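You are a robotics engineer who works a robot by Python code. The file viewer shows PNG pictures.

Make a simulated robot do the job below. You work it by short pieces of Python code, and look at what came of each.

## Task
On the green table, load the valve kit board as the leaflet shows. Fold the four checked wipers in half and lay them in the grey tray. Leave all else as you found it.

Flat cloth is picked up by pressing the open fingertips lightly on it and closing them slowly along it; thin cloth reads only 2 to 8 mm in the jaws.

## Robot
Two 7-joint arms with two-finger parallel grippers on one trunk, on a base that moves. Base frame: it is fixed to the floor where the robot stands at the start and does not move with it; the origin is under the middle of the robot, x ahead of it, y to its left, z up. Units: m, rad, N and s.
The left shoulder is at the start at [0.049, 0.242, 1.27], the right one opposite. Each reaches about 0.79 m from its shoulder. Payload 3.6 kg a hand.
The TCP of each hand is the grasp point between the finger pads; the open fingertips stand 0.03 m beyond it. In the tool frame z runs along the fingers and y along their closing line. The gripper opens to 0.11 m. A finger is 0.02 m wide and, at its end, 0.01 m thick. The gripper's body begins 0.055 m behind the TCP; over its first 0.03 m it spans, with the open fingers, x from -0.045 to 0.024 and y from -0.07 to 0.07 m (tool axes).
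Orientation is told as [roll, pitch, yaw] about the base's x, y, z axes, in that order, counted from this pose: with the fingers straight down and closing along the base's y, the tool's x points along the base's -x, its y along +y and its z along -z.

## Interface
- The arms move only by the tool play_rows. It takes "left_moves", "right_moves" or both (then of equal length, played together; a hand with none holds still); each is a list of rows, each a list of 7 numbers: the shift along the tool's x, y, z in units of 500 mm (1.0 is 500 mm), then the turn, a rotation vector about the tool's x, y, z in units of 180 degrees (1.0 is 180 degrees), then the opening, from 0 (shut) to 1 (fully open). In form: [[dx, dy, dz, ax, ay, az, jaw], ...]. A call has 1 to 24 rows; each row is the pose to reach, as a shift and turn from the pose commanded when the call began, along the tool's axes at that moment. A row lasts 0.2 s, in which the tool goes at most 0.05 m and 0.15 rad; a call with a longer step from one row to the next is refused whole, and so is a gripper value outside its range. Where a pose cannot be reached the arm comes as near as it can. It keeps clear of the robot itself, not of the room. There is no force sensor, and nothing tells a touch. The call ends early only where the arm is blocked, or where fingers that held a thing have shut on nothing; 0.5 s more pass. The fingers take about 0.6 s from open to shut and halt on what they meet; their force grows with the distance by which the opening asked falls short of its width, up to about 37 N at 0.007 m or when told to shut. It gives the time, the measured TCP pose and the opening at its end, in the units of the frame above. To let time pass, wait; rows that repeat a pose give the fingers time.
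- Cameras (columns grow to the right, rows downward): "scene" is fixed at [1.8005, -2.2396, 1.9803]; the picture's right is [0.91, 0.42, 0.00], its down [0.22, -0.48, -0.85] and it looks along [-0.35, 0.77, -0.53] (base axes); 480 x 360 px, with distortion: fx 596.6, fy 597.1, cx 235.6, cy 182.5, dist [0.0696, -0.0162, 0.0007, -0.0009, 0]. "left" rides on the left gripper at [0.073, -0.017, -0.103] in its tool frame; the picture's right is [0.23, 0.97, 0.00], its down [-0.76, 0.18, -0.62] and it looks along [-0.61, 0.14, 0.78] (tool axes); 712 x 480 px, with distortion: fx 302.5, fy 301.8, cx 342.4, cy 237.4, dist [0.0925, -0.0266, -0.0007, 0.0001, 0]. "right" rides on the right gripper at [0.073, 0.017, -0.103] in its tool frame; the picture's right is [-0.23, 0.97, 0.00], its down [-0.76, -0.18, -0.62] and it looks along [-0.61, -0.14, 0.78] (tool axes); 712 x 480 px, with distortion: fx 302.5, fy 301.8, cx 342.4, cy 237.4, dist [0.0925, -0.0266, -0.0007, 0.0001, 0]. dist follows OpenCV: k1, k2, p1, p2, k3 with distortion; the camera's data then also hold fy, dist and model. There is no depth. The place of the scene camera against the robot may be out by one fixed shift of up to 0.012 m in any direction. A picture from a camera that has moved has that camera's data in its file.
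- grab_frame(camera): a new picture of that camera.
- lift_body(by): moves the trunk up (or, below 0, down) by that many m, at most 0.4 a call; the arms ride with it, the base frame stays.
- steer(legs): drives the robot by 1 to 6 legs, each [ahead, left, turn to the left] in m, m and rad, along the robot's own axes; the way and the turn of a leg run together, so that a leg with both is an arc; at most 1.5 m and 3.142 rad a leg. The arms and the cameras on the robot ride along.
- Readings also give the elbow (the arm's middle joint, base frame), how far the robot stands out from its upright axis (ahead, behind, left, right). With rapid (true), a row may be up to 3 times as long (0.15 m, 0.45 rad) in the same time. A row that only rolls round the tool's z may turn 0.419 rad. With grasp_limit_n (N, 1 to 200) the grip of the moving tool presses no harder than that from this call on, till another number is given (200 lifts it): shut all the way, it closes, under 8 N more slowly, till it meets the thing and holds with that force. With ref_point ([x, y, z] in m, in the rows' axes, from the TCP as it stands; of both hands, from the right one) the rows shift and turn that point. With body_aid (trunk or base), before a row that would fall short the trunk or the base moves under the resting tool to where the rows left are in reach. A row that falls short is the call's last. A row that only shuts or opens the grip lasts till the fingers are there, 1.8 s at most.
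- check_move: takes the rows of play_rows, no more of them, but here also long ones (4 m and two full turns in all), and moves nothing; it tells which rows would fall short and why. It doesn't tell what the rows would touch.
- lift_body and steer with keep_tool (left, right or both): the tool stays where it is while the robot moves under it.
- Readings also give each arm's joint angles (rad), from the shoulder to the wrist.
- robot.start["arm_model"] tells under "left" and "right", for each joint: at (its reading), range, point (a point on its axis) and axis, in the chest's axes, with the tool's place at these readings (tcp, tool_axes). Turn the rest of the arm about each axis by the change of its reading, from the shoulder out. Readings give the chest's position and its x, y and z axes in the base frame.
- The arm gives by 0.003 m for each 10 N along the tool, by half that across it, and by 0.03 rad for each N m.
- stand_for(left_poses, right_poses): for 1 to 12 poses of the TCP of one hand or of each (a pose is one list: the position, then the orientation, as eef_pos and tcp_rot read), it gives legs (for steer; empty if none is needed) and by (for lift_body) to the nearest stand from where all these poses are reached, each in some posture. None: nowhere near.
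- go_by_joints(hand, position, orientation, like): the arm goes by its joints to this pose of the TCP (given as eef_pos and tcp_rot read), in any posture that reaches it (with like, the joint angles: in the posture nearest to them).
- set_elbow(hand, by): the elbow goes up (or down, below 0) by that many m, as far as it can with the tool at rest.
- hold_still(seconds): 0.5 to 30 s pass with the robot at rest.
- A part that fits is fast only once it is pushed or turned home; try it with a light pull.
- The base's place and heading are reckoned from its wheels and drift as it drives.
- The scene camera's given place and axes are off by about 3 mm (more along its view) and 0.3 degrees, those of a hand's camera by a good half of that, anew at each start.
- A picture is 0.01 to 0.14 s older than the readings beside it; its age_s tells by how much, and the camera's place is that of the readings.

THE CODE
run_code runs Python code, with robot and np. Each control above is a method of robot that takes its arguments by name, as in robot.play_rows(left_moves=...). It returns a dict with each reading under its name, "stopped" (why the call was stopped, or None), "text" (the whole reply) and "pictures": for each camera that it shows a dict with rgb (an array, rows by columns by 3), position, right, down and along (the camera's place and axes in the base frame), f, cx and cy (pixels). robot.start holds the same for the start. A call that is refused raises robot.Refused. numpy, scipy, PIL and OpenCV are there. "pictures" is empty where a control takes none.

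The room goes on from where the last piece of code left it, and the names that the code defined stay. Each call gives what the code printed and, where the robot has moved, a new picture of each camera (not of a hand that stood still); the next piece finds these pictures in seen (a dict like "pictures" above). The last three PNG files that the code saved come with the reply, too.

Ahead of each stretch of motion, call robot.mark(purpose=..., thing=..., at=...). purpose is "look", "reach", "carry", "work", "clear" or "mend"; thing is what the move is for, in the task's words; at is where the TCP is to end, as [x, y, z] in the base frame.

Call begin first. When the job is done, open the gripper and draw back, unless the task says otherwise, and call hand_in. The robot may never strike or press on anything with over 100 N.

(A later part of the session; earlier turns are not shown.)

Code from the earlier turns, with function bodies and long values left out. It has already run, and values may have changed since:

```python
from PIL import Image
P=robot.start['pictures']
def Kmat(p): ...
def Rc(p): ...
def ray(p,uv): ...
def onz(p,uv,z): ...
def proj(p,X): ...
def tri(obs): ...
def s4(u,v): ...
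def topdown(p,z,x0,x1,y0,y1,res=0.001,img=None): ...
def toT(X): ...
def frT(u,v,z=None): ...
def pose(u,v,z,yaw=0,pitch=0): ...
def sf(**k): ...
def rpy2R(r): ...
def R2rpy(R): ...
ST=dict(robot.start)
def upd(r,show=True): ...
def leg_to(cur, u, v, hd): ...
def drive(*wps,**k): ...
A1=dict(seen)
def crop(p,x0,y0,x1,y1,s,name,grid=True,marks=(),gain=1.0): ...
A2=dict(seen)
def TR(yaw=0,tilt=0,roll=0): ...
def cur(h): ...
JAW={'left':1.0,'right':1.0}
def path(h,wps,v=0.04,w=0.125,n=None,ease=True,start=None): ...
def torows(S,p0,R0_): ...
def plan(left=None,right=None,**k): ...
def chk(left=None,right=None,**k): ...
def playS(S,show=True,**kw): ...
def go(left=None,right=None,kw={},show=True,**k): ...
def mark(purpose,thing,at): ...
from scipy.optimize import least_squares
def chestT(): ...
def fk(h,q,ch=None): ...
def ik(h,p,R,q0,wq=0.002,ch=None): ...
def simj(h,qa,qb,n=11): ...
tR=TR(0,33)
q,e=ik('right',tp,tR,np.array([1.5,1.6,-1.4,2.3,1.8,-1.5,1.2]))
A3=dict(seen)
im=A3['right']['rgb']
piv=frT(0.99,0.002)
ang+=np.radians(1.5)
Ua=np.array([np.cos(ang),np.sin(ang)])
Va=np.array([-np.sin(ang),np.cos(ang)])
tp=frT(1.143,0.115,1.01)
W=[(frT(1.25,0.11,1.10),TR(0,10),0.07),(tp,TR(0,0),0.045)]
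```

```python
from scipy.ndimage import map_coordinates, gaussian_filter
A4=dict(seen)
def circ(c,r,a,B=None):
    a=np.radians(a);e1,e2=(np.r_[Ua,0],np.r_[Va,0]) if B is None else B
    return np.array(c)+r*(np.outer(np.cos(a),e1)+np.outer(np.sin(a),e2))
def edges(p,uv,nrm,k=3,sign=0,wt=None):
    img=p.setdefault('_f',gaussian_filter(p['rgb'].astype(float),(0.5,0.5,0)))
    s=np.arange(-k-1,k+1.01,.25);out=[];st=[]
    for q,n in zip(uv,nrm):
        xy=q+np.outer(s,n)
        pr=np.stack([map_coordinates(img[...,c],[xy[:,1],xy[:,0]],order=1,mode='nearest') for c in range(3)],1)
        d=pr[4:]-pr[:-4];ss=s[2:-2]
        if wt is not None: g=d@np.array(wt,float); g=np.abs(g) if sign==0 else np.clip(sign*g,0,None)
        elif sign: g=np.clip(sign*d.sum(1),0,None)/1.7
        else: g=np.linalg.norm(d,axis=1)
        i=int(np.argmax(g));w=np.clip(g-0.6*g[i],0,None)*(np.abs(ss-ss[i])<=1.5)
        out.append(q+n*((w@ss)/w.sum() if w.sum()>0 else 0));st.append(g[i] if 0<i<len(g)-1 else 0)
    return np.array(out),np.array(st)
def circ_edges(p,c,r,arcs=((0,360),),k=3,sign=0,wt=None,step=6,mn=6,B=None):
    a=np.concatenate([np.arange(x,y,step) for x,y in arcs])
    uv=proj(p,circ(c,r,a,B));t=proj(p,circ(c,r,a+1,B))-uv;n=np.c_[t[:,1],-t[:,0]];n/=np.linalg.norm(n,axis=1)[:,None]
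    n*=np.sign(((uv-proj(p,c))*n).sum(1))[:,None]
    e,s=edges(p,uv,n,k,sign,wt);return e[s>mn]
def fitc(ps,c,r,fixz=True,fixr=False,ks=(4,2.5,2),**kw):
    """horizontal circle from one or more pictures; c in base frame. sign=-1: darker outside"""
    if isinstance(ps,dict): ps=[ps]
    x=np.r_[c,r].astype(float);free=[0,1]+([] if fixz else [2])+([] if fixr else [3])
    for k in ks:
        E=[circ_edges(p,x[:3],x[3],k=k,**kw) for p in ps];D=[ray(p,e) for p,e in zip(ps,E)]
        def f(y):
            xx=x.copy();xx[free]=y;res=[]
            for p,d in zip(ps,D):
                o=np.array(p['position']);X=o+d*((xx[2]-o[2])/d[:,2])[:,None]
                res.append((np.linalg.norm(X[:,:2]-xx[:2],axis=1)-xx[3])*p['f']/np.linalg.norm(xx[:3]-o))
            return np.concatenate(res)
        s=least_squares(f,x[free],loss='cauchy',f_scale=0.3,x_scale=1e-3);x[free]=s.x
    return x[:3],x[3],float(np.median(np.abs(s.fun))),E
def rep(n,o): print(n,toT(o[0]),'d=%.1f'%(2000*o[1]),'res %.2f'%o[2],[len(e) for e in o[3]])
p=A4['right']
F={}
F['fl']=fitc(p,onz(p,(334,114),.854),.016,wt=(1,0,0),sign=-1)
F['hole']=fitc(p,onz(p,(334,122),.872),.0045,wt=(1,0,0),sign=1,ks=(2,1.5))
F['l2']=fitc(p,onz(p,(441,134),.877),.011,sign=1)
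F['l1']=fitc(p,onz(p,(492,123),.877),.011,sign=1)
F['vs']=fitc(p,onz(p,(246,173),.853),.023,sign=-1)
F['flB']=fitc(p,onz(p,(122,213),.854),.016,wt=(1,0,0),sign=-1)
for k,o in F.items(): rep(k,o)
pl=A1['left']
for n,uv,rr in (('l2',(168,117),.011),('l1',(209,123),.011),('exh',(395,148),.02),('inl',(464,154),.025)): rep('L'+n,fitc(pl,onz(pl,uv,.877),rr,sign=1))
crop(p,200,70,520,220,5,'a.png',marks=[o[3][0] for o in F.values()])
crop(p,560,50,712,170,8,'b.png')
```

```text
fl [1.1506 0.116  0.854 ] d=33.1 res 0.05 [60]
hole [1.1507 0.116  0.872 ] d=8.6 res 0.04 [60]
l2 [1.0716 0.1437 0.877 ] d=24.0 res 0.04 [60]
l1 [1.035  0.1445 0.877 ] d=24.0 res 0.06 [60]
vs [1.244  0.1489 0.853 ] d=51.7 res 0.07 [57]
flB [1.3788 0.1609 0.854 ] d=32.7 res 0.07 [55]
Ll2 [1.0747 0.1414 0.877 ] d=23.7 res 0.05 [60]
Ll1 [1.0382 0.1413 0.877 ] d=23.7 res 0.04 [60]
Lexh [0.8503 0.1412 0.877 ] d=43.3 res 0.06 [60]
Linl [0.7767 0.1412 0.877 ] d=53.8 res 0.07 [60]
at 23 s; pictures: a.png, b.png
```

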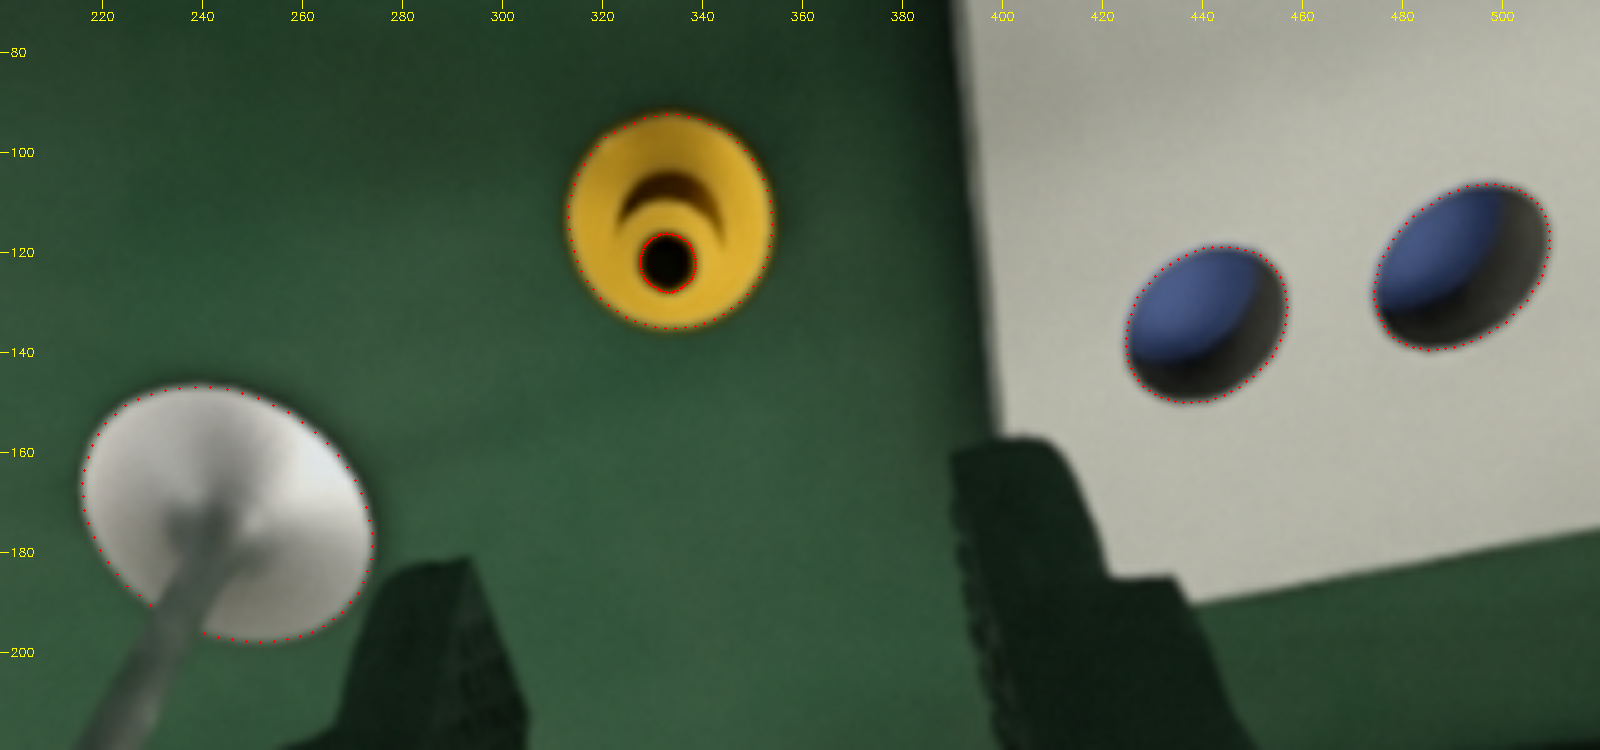

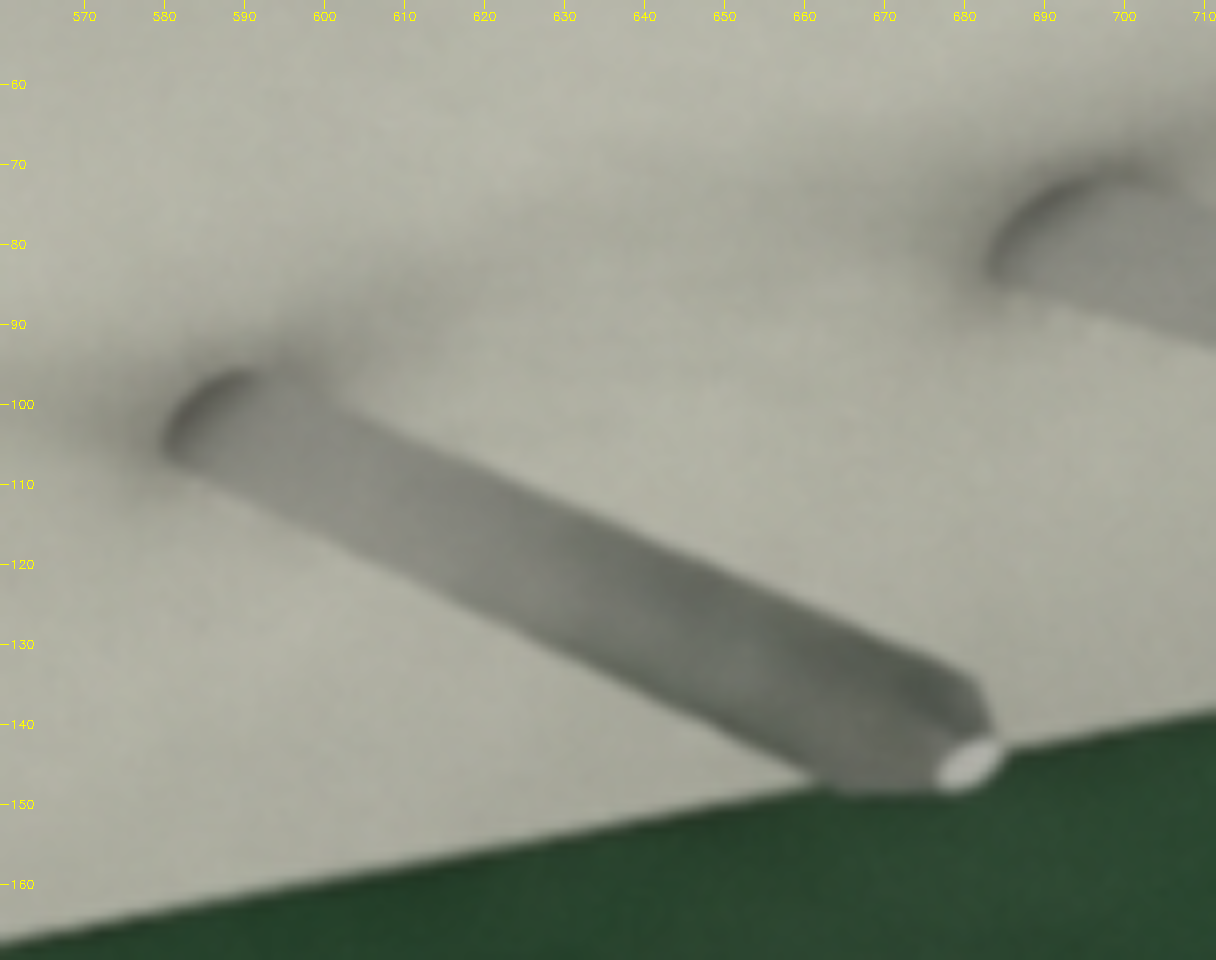

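```python
o=fitc(A2['right'],F['vs'][0],.026,sign=-1,ks=(6,4,2));rep('vs A2',o)
X,e=tri([(A2['right'],proj(A2['right'],o[0])),(p,proj(p,F['vs'][0]))]);print(toT(X),e)
tp=frT(1.1506,0.116,0.915)
mark('reach','spring seat',frT(1.1506,0.116,0.886))
r=go(right=[(frT(1.1506,0.116,0.97),TR(0,0),0.04,0.03),(tp,None,0.036,0.025)])
```

```text
vs A2 [1.2402 0.1503 0.853 ] d=51.1 res 0.04 [58]
[1.2427 0.148  0.8562] [0.0004, 0.0004]
t=24.6 stopped=None
 left T=[0.912  0.3035 1.0832] rpy=[ 0.2  0.1 -5.4] w=0.1102 q=[1.463, 0.253, -1.262, 1.33, 2.119, -2.227, 1.717] elb=[0.69 0.13 1.22]
 right T=[1.1507 0.1167 0.9162] rpy=[0.2 0.  0.3] w=0.0371 q=[1.019, 0.796, -1.436, 2.138, 1.616, -1.852, 1.908] elb=[1.42 0.02 1.13]
 base T=[ 0.9824 -0.2262] head=0.2 chest=[ 0.9805 -0.1931  1.2724]
at 25 s; pictures: scene, right
```

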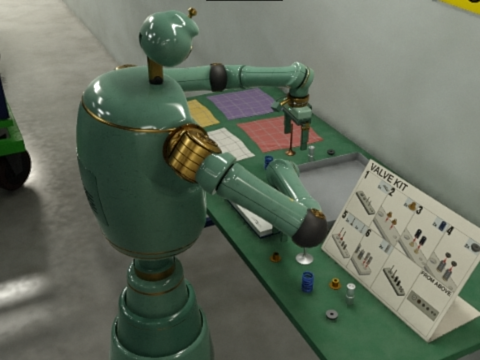

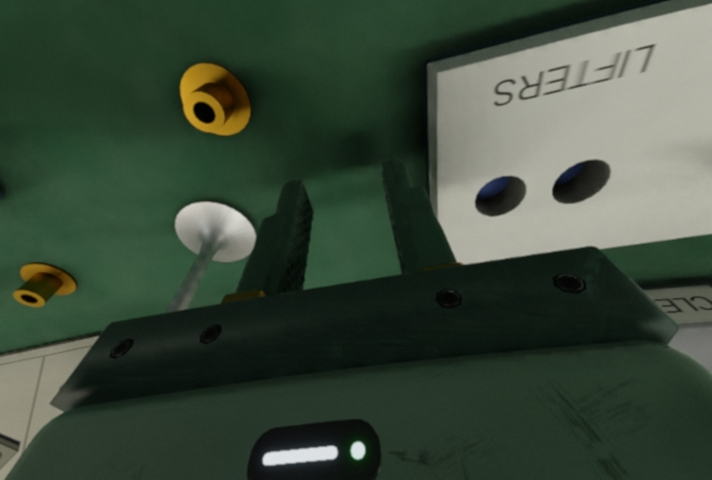

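```python
A5=dict(seen);p5=A5['right']
print(r['text'])
for k,sg,kw in (('l2',1,{}),('l1',1,{}),('vs',-1,{}),('flB',-1,dict(wt=(1,0,0)))):
    o=fitc(p5,F[k][0],F[k][1],sign=sg,ks=(6,4,2),**kw);rep(k,o)
    X,e=tri([(p5,proj(p5,o[0])),(p,proj(p,F[k][0]))]);print('   tri',toT(X),e)
o1=fitc(p5,onz(p5,(215,99),.854),.0165,wt=(1,0,0),sign=-1,ks=(6,4,2));rep('flange',o1)
o2=fitc(p5,onz(p5,(204,113),.872),.0045,wt=(1,0,0),sign=1,ks=(3,2));rep('hole',o2)
crop(p5,140,40,460,300,5,'a.png',marks=[o1[3][0],o2[3][0]],gain=1.4)
crop(seen['scene'],230,200,370,330,8,'b.png')
```

```text
time: 24.6
left_eef_pos: [1.2664, -0.5982, 1.0832]
left_tcp_rot: [0.004, 0.001, 0.817]
left_gripper_width: 0.1102
left_joint angles: [1.463, 0.253, -1.262, 1.33, 2.119, -2.227, 1.717]
left_elbow: [0.982, -0.5969, 1.2222]
right_eef_pos: [1.3407, -0.892, 0.9162]
right_tcp_rot: [0.003, 0.0, 0.918]
right_gripper_width: 0.0371
right_joint angles: [1.019, 0.796, -1.436, 2.138, 1.616, -1.852, 1.908]
right_elbow: [1.499, -1.1329, 1.1331]
right joints allow a turn about the tool's z of: [1.047, -4.887]
trunk travel left (down, up): [-0.385, 0.378]
robot x, y, heading: [0.9977, -1.0601, 0.915]
stands out: [0.58, 0.33, 0.36, 0.51]
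chest position: [1.0165, -1.0328, 1.2724]
chest axes: [[0.6073, 0.7902, -0.082], [-0.7929, 0.6093, 0.0001], [0.05, 0.065, 0.9966]]
l2 [1.0705 0.1463 0.877 ] d=24.7 res 0.10 [60]
   tri [1.0736 0.1408 0.8845] [0.0003, 0.0003]
l1 [1.0329 0.147  0.877 ] d=24.7 res 0.09 [60]
   tri [1.0379 0.1416 0.8842] [0.0003, 0.0003]
vs [1.2463 0.1507 0.853 ] d=52.3 res 0.11 [57]
   tri [1.2401 0.145  0.862 ] [0.0002, 0.0002]
flB [1.3822 0.1628 0.854 ] d=33.1 res 0.05 [49]
   tri [1.3723 0.1579 0.8607] [0.0001, 0.0001]
flange [1.2054 0.0727 0.854 ] d=33.3 res 0.06 [53]
hole [1.2051 0.0727 0.872 ] d=9.1 res 0.05 [60]
at 25 s; pictures: a.png, b.png
```

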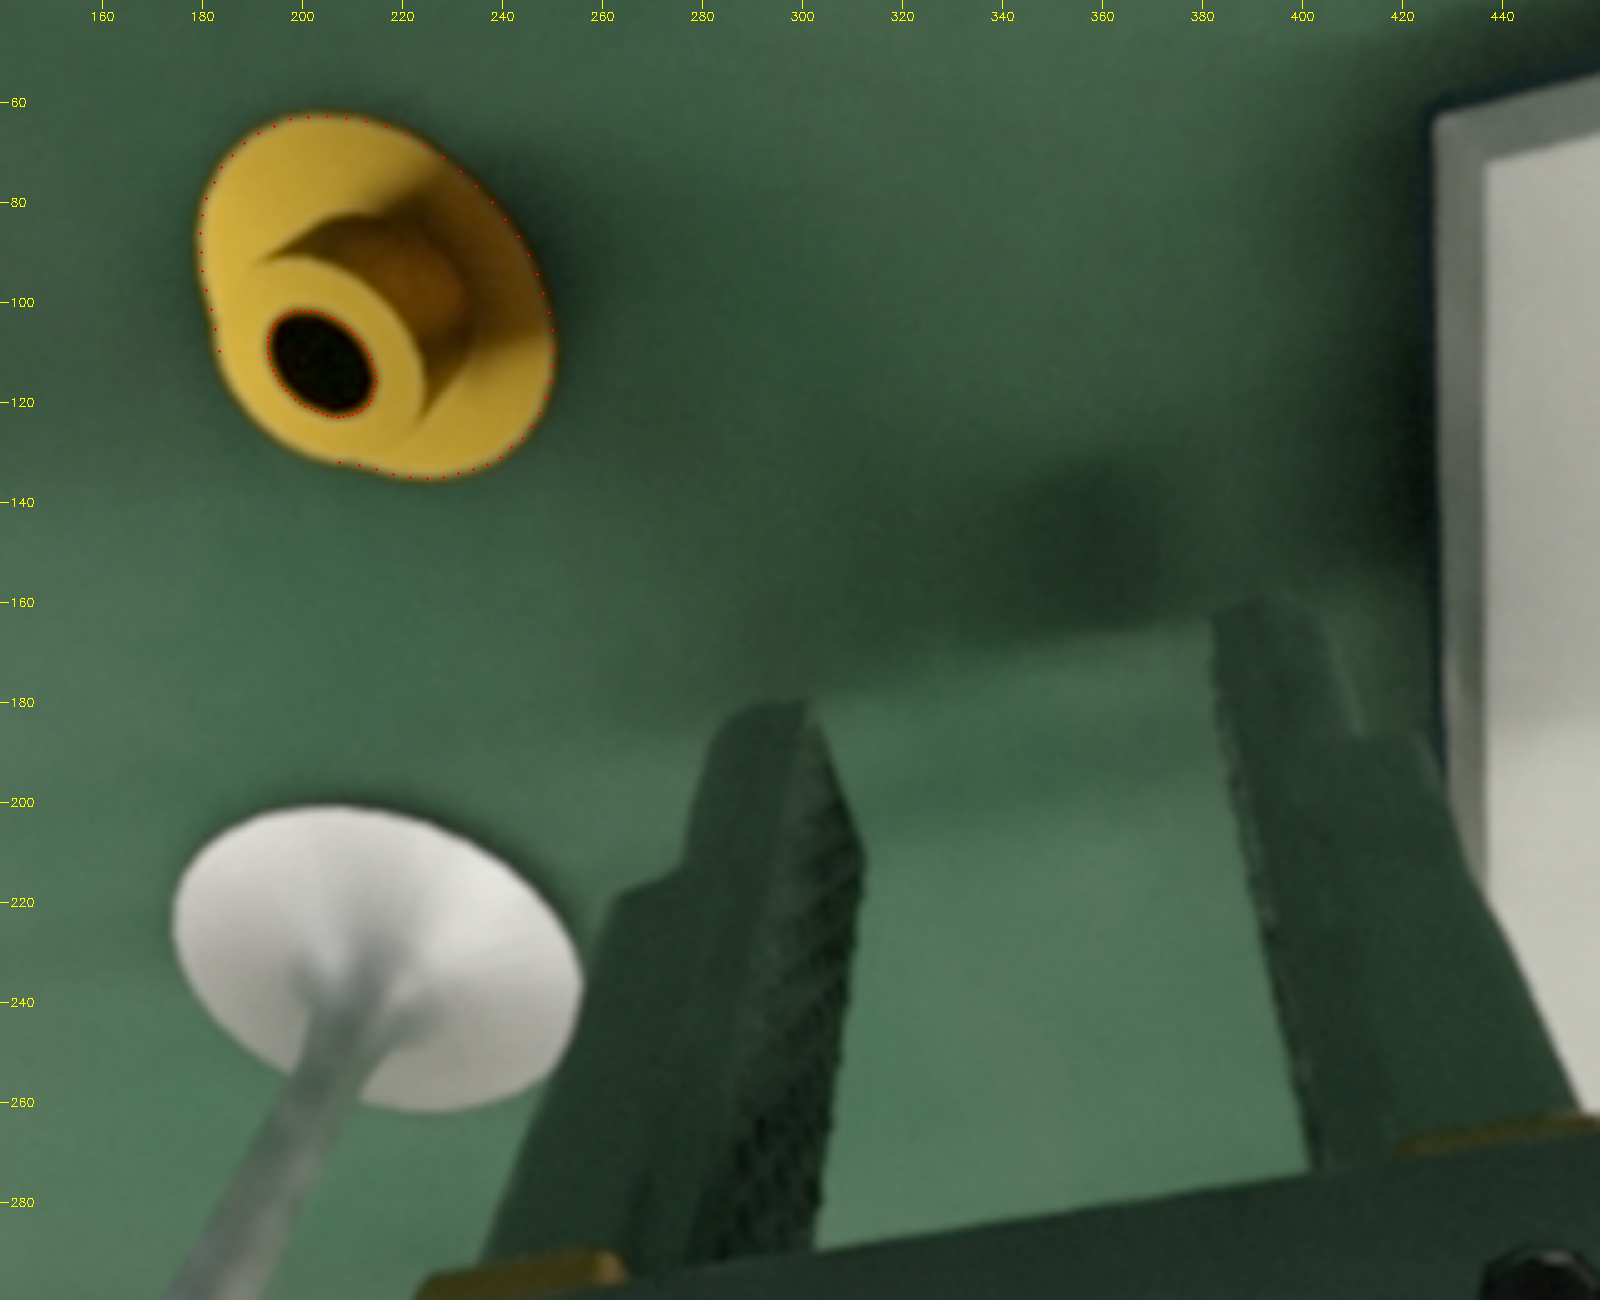

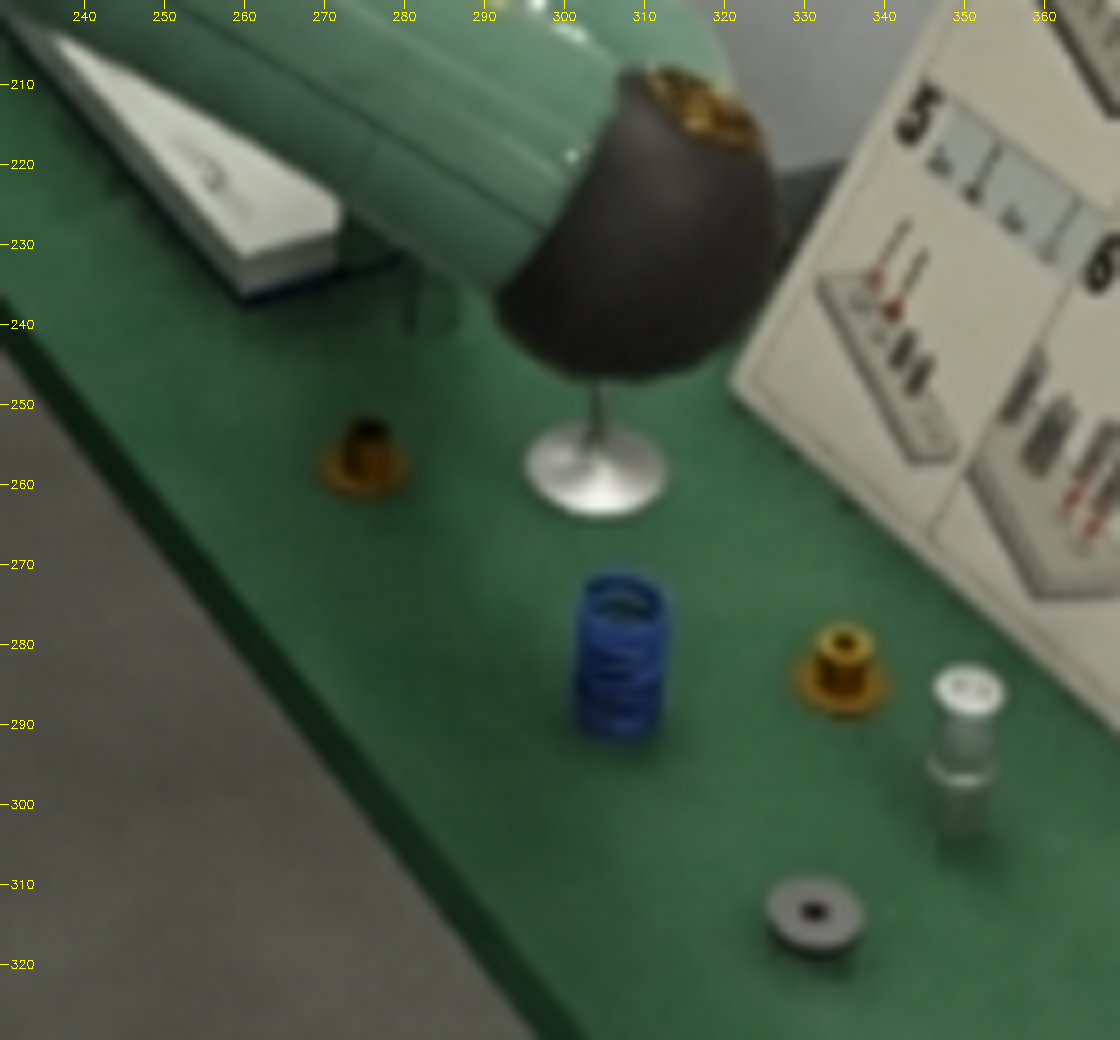

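```python
def toolcam(h,rgb):
    s=1 if h=='left' else -1
    p0=P[h];R=rpy2R(robot.start[h+'_tcp_rot'])
    return dict(p0,rgb=rgb,position=R.T@(p0['position']-np.array(robot.start[h+'_eef_pos'])),right=R.T@p0['right'],down=R.T@p0['down'],along=R.T@p0['along'])
for h in('left','right'):
    t=toolcam(h,None);print(h,t['position'],t['right'],t['down'],t['along'])
def fmarks(t,w):
    M=[]
    for sy in(-1,1):
        y=sy*w/2
        L=[np.linspace(a,b,8) for a,b in (((.01,y,.03),(-.01,y,.03)),((.01,y,.03),(.01,y,-.02)),((-.01,y,.03),(-.01,y,-.02)),((.01,y,.03),(.01,y+sy*.01,.03)))]
        M.append(proj(t,np.vstack(L)))
    return M
t=toolcam('right',A3['right']['rgb'])
a=crop(t,180,170,280,310,7,None,marks=fmarks(t,.1102),gain=1.8);b=crop(t,440,120,560,260,7,None,marks=fmarks(t,.1102),gain=1.8)
Image.fromarray(np.hstack([a,b])).save('a.png')
t=toolcam('right',A4['right']['rgb']);crop(t,240,140,460,290,7,'b.png',marks=fmarks(t,.045),gain=1.8)
t=toolcam('left',A1['left']['rgb'])
a=crop(t,140,120,240,260,7,None,marks=fmarks(t,.1102),gain=1.8);b=crop(t,420,170,540,310,7,None,marks=fmarks(t,.1102),gain=1.8)
Image.fromarray(np.hstack([a,b])).save('c.png')
```

```text
left [ 0.073  -0.0167 -0.1031] [ 0.2273  0.9738 -0.0011] [-0.7613  0.177  -0.6238] [-0.6073  0.1426  0.7816]
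right [ 0.0732  0.0167 -0.1037] [-0.227   0.9739 -0.    ] [-0.7612 -0.1774 -0.6238] [-0.6076 -0.1416  0.7815]
at 25 s; pictures: a.png, b.png, c.png
```

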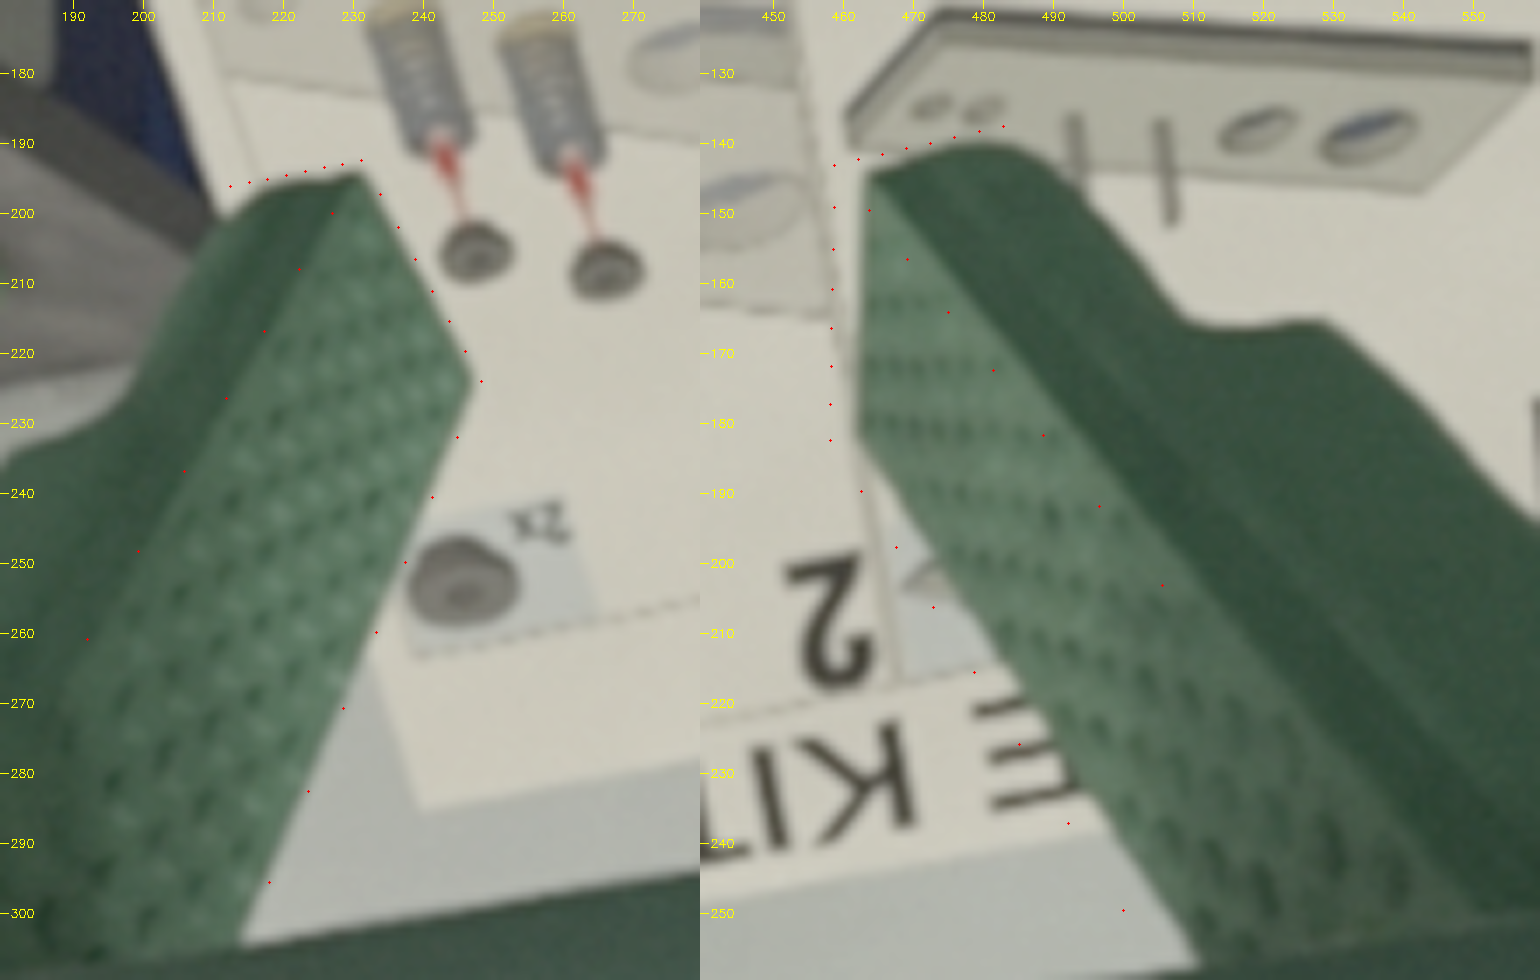

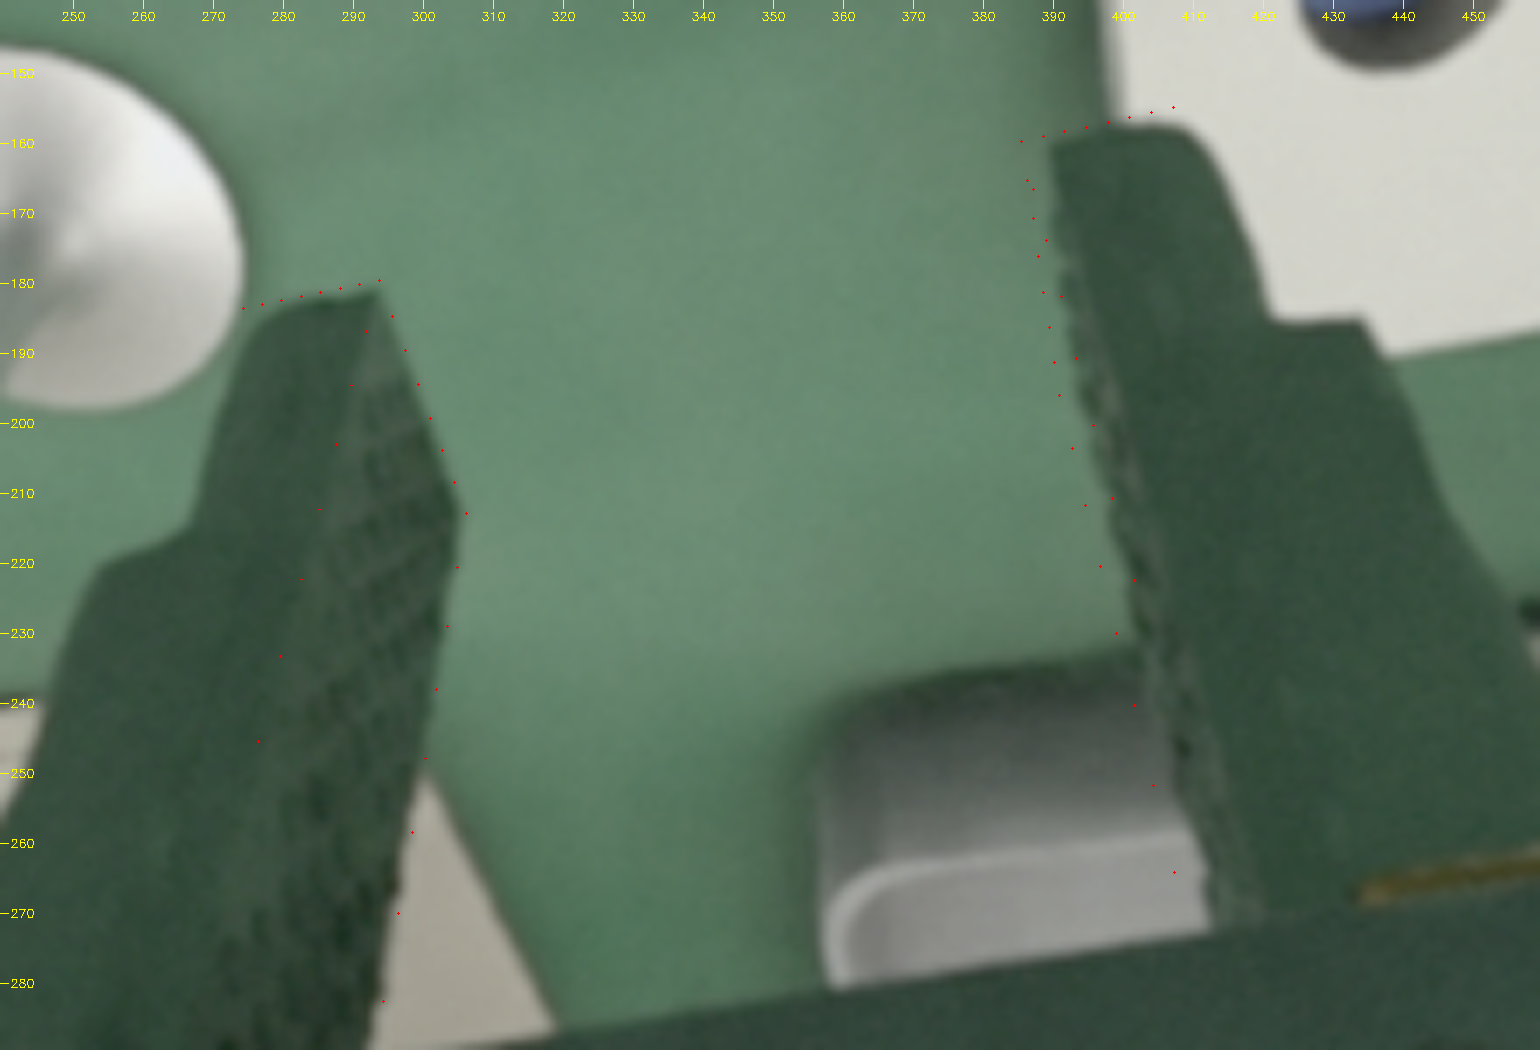

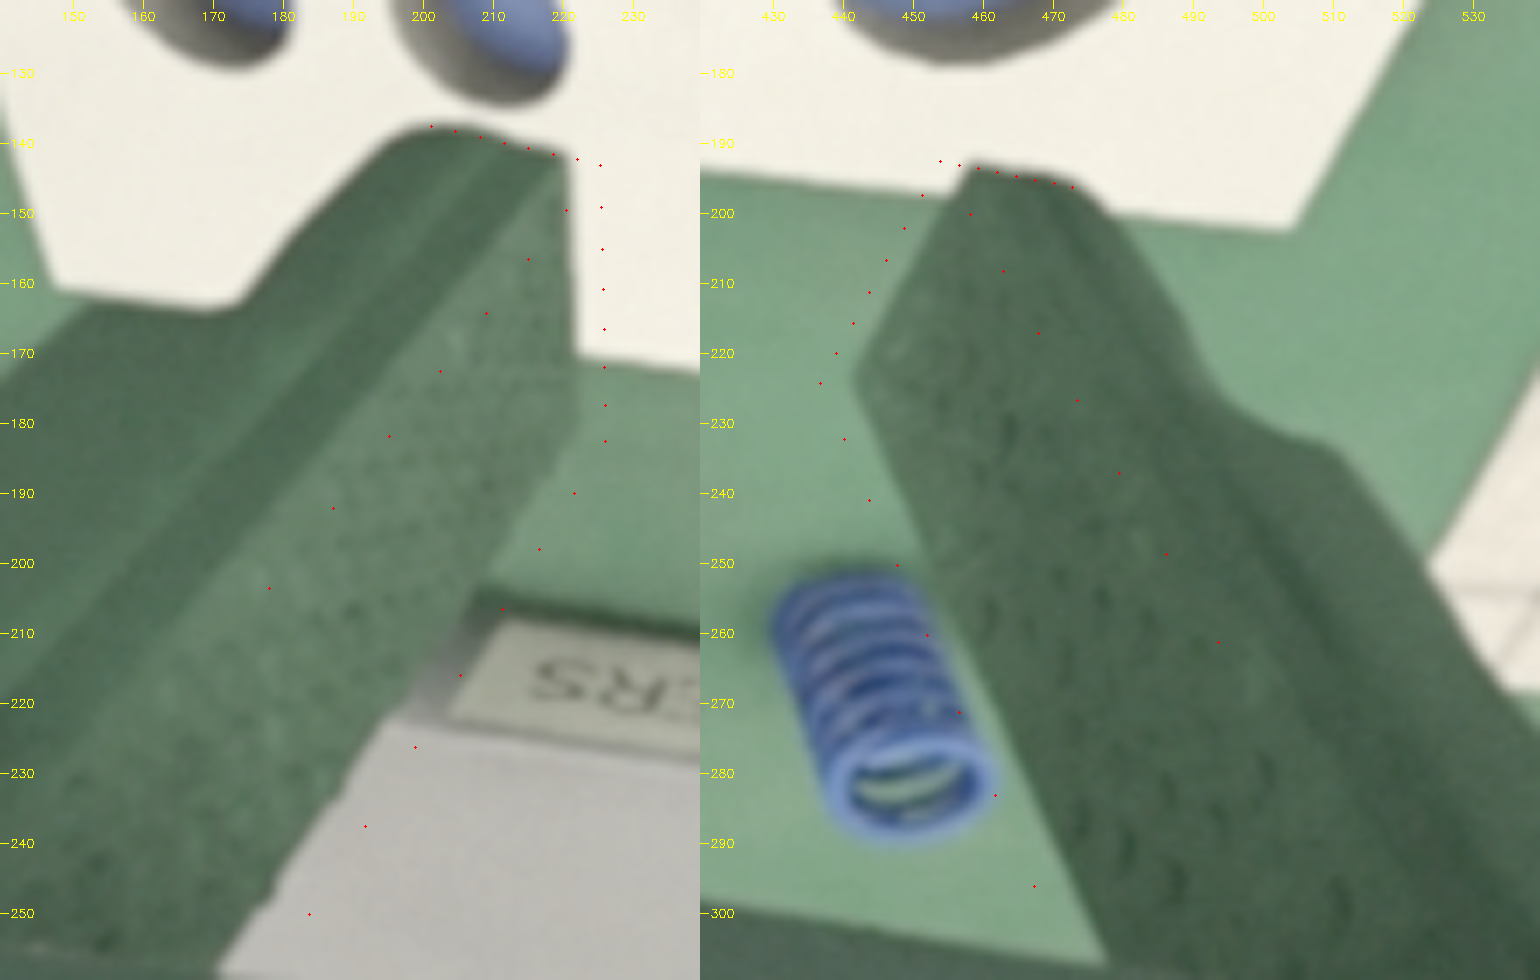

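```python
obsR=[(.1102,1,-1,(231.3,194.2)),(.1102,-1,-1,(247.2,224.3)),(.1102,1,1,(463.2,144.3)),(.1102,-1,1,(461.8,181.5)),(.045,1,-1,(293.4,180.8)),(.045,-1,-1,(305.5,212.5)),(.045,1,1,(389.6,160.3))]
obsL=[(.1102,1,-1,(220.6,141.3)),(.1102,-1,-1,(222.4,180)),(.1102,1,1,(458.2,192.6)),(.1102,-1,1,(441.4,223))]
TC={h:toolcam(h,None) for h in('left','right')}
def f(x):
    res=[]
    for h,ob,d in(('right',obsR,x[0:3]),('left',obsL,x[3:6])):
        t=dict(TC[h],position=TC[h]['position']+d)
        for w,sx,sy,uv in ob: res+=list((proj(t,(sx*x[7],sy*(w+x[6])/2,.03))-uv)/0.4)
    return np.r_[res,x[:6]/0.002]
s=least_squares(f,[0,0,0,0,0,0,.002,.01],x_scale=1e-3);print(s.x*1000,np.abs(s.fun).max())
DC={'right':s.x[:3],'left':s.x[3:6]}
def cam(h,pic=None):
    """picture with mounting offset applied, and the tool pose it was taken from"""
    q=dict(seen[h] if pic is None else pic);q.pop('_f',None)
    R=Rc(q).T@Rc(TC[h]);U,_,Vt=np.linalg.svd(R);R=U@Vt
    q['R']=R;q['tcp']=np.array(q['position'])-R@TC[h]['position'];q['position']=np.array(q['position'])+R@DC[h];q['h']=h
    return q
c4=cam('right',A4['right']);c5=cam('right',A5['right'])
print(toT(c5['tcp']),toT(cur('right')[0]))
for k,sg,kw,dz in (('l2',1,{},.007),('l1',1,{},.007),('vs',-1,{},.007),('flB',-1,dict(wt=(1,0,0)),.007)):
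    o=fitc([c4,c5],F[k][0],F[k][1],sign=sg,ks=(7,4,2,2),fixz=False,**kw);rep(k,o)
o1=fitc(c5,onz(c5,(215,99),.861),.016,wt=(1,0,0),sign=-1,ks=(6,4,2));rep('flange',o1)
o2=fitc(c5,onz(c5,(204,113),.878),.0045,wt=(1,0,0),sign=1,ks=(3,2));rep('hole',o2)
X,e=tri([(c4,(197,268)),(cam('right',A2['right']),(760,210))]) if 0 else (0,0)
for z in (.975,.98,.985,.99): print(z,toT(onz(c4,(195,267),z)))
```

```text
[ 0.4226 -0.7203 -0.0125 -1.7574  0.0738  1.912   2.2436  9.5232] 1.1305399075209976
[1.1498 0.117  0.9161] [1.1507 0.1167 0.9162]
l2 [1.0746 0.1404 0.8846] d=23.4 res 0.23 [60, 60]
l1 [1.0387 0.1413 0.8842] d=23.5 res 0.20 [60, 60]
vs [1.2409 0.1446 0.862 ] d=49.6 res 0.14 [57, 57]
flB [1.373  0.1575 0.8606] d=31.8 res 0.08 [55, 49]
flange [1.2031 0.0711 0.861 ] d=31.9 res 0.06 [53]
hole [1.203  0.0711 0.878 ] d=8.8 res 0.05 [60]
0.975 [1.2463 0.1507 0.975 ]
0.98 [1.2419 0.1468 0.98  ]
0.985 [1.2376 0.1429 0.985 ]
0.99 [1.2332 0.139  0.99  ]
at 25 s; pictures: none, as the robot has not moved
```

```python
ZT=0.858
tp=frT(1.203,0.0711,0.8945)
mark('mend','spring seat',tp)
r=go(right=[(frT(1.160,0.086,0.921),TR(0,0),None,0.025),(frT(1.2,0.0715,0.920),None,None,0.025),(frT(1.203,0.0711,0.91),None,None,0.015),(tp,None,None,0.012)])
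```

```text
t=26.1 stopped=None
 left T=[0.912  0.3035 1.0832] rpy=[ 0.2  0.1 -5.4] w=0.1102 q=[1.463, 0.253, -1.262, 1.33, 2.119, -2.227, 1.717] elb=[0.69 0.13 1.22]
 right T=[1.2028 0.0706 0.8939] rpy=[-0.2  0.  -0.1] w=0.0371 q=[0.894, 0.998, -1.452, 2.269, 1.45, -1.73, 1.827] elb=[ 1.47 -0.03  1.14]
 base T=[ 0.9824 -0.2262] head=0.2 chest=[ 0.9806 -0.1932  1.2724]
at 26 s; pictures: scene, right
```

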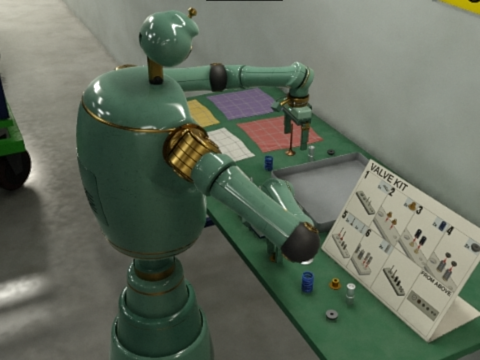

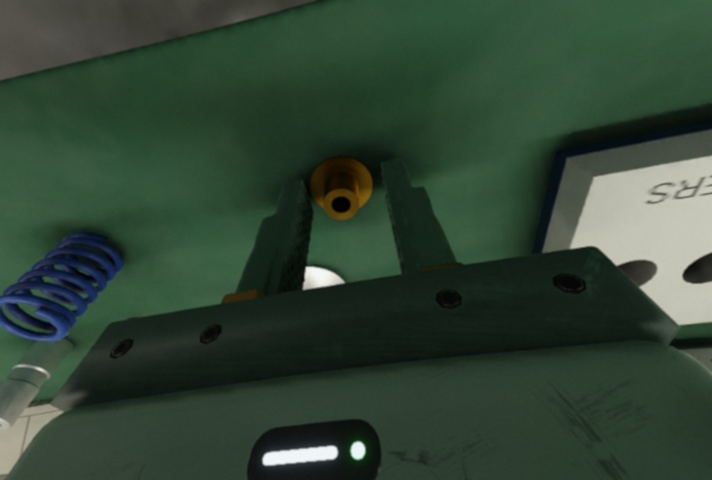

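```python
c6=cam('right')
def intool(c,X): return c['R'].T@(np.array(X)-c['tcp'])
oh=fitc([c5,c6],o2[0],.0044,wt=(1,0,0),sign=1,ks=(3,2,2),fixz=False);rep('hole',oh);print(intool(c6,oh[0]))
of=fitc([c5,c6],o1[0],.016,wt=(1,0,0),sign=-1,ks=(3,2,2),fixz=False);rep('fl',of);print(intool(c6,of[0]))
o=fitc(c6,oh[0],.0044,wt=(1,0,0),sign=1,ks=(3,2,2));rep('hole6',o);print(intool(c6,o[0]))
o_=fitc(c6,of[0],.016,wt=(1,0,0),sign=-1,ks=(3,2,2));rep('fl6',o_);print(intool(c6,o_[0]))
crop(c6,270,130,420,250,8,'a.png',marks=[o[3][0],o_[3][0]],gain=1.8)
ZB=0.8843
print('post base',toT(onz(c4,(589.5,103),ZB)),toT(onz(c4,(695,80),ZB)))
for z in (.945,.95,.955): print(z,toT(onz(c4,(680.5,145.3),z)))
c1=cam('left',A1['left'])
for n,uv,rr in (('l2',(168,117),.011),('l1',(209,123),.011),('exh',(395,148),.02),('inl',(464,154),.025)): rep('L'+n,fitc(c1,onz(c1,uv,.88),rr,sign=1))
print(toT(onz(c1,(273,133),.88)),toT(onz(c1,(332,141),.88)))
```

```text
hole [1.204  0.0715 0.8759] d=8.9 res 0.23 [60, 60]
[-0.0008 -0.0019  0.0181]
fl [1.2041 0.0715 0.8588] d=32.4 res 0.21 [54, 46]
[-0.0008 -0.002   0.0352]
hole6 [1.2045 0.072  0.8759] d=8.9 res 0.04 [60]
[-0.0013 -0.0024  0.0181]
fl6 [1.2045 0.072  0.8588] d=32.2 res 0.10 [46]
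[-0.0013 -0.0023  0.0352]
post base [0.9764 0.1435 0.8843] [0.9162 0.145  0.8843]
0.945 [0.9648 0.1525 0.945 ]
0.95 [0.9695 0.1492 0.95  ]
0.955 [0.9743 0.146  0.955 ]
Ll2 [1.0723 0.1413 0.88  ] d=23.3 res 0.05 [60]
Ll1 [1.0365 0.1412 0.88  ] d=23.3 res 0.04 [60]
Lexh [0.8515 0.141  0.88  ] d=42.6 res 0.06 [60]
Linl [0.7791 0.1411 0.88  ] d=52.9 res 0.07 [60]
[0.9754 0.1419 0.88  ] [0.9164 0.1418 0.88  ]
at 26 s; pictures: a.png
```

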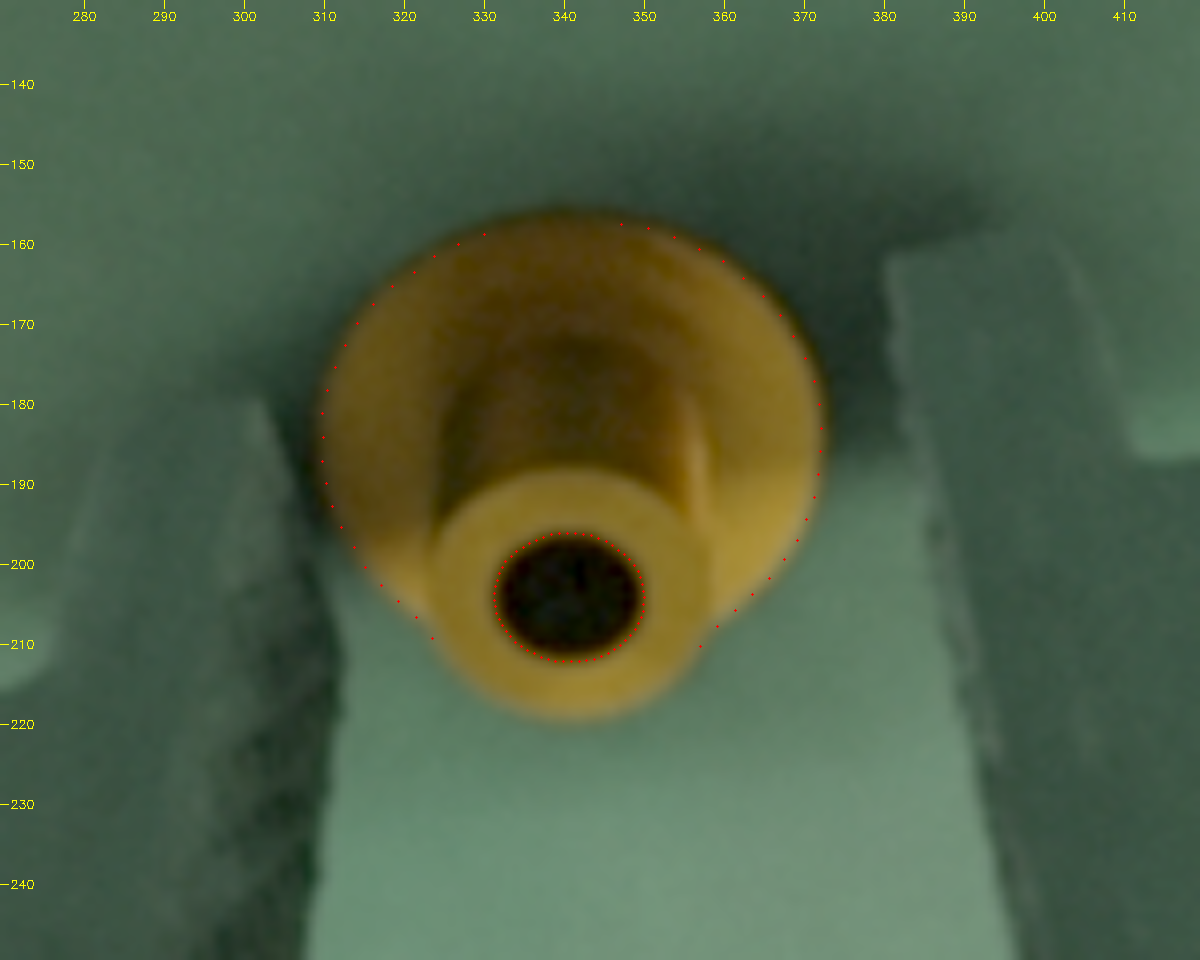

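```python
def rel(h,steps,jaw=None,kw={},show=True):
    """steps: list of cumulative base-frame shifts (table axes), optional jaw width as 4th"""
    R=cur(h)[1];rows=[]
    for s in steps:
        d=np.r_[Ua*s[0]+Va*s[1],s[2]]
        if len(s)>3 and s[3] is not None: JAW[h]=s[3]/0.11
        rows.append([float(x) for x in np.r_[R.T@d/0.5,0,0,0,JAW[h]]])
    r=upd(robot.play_rows(**{h+'_moves':rows},**kw),show)
    if r['stopped']: print('STOPPED',r['text'])
    return r
def grip(h,w=0.0,f=15,show=True): return rel(h,[(0,0,0,w)],kw=dict(grasp_limit_n=f),show=show)
mark('reach','spring seat',cur('right')[0])
r=grip('right',0,15)
tp=frT(0.917,0.143,1.003)
if 0.01<ST['right_gripper_width']<0.02:
    mark('carry','spring seat',frT(0.917,0.143,0.921))
    r=go(right=[(frT(1.195,0.070,0.94),TR(0,0),None,0.03),(frT(1.12,0.085,1.005),None,None),(frT(1.0,0.135,1.012),None,None),(tp,None,None,0.03)])
```

```text
t=27.8 stopped=None
 left T=[0.9121 0.3035 1.0832] rpy=[ 0.2  0.1 -5.4] w=0.1102 q=[1.463, 0.253, -1.262, 1.33, 2.119, -2.227, 1.717] elb=[0.69 0.13 1.22]
 right T=[1.2024 0.0713 0.8939] rpy=[-0.1  0.3 -0.2] w=0.0158 q=[0.897, 0.997, -1.452, 2.265, 1.457, -1.73, 1.826] elb=[ 1.47 -0.03  1.14]
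 base T=[ 0.9824 -0.2262] head=0.2 chest=[ 0.9806 -0.1932  1.2724]
t=30.7 stopped=None
 left T=[0.912  0.3036 1.0831] rpy=[ 0.2  0.1 -5.4] w=0.1102 q=[1.464, 0.253, -1.262, 1.33, 2.119, -2.227, 1.717] elb=[0.69 0.13 1.22]
 right T=[0.9171 0.1412 1.0033] rpy=[-0.1 -0.3  0.1] w=0.0158 q=[1.333, 0.044, -1.492, 1.684, 1.944, -2.054, 2.304] elb=[1.21 0.13 1.17]
 base T=[ 0.9824 -0.2262] head=0.2 chest=[ 0.9804 -0.1929  1.2723]
at 31 s; pictures: scene, right
```

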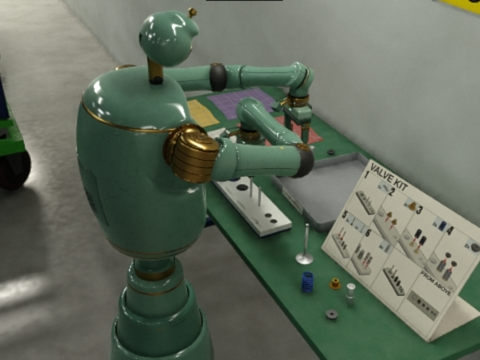

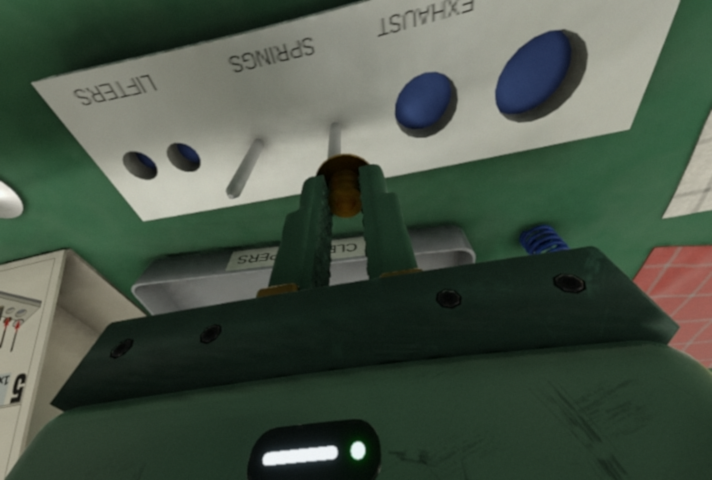

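```python
c7=cam('right')
a=crop(c7,210,100,410,240,8,'a.png',gain=1.8)
for n,uv,rr in (('l2',(141,165),.011),('l1',(184,157),.011),('exh',(426,104),.021),('inl',(541,76),.026)): rep(n,fitc(c7,onz(c7,uv,.882),rr,sign=1))
for uv in ((32,82),(143,221),(630,129)): print(toT(onz(c7,uv,.882)))
for uv in ((107,26.5),(149,161),(504,202),(565,96)): print('L',toT(onz(c1,uv,.88)))
```

```text
l2 [1.078  0.1386 0.882 ] d=23.2 res 0.07 [60]
l1 [1.0423 0.1393 0.882 ] d=23.3 res 0.08 [60]
exh [0.8586 0.1427 0.882 ] d=42.3 res 0.09 [60]
inl [0.7871 0.144  0.882 ] d=52.5 res 0.11 [60]
[1.1064 0.0741 0.882 ]
[1.1089 0.186  0.882 ]
[0.7213 0.1934 0.882 ]
L [1.1021 0.0771 0.88  ]
L [1.1015 0.1901 0.88  ]
L [0.7115 0.1894 0.88  ]
L [0.7112 0.0769 0.88  ]
at 31 s; pictures: a.png
```

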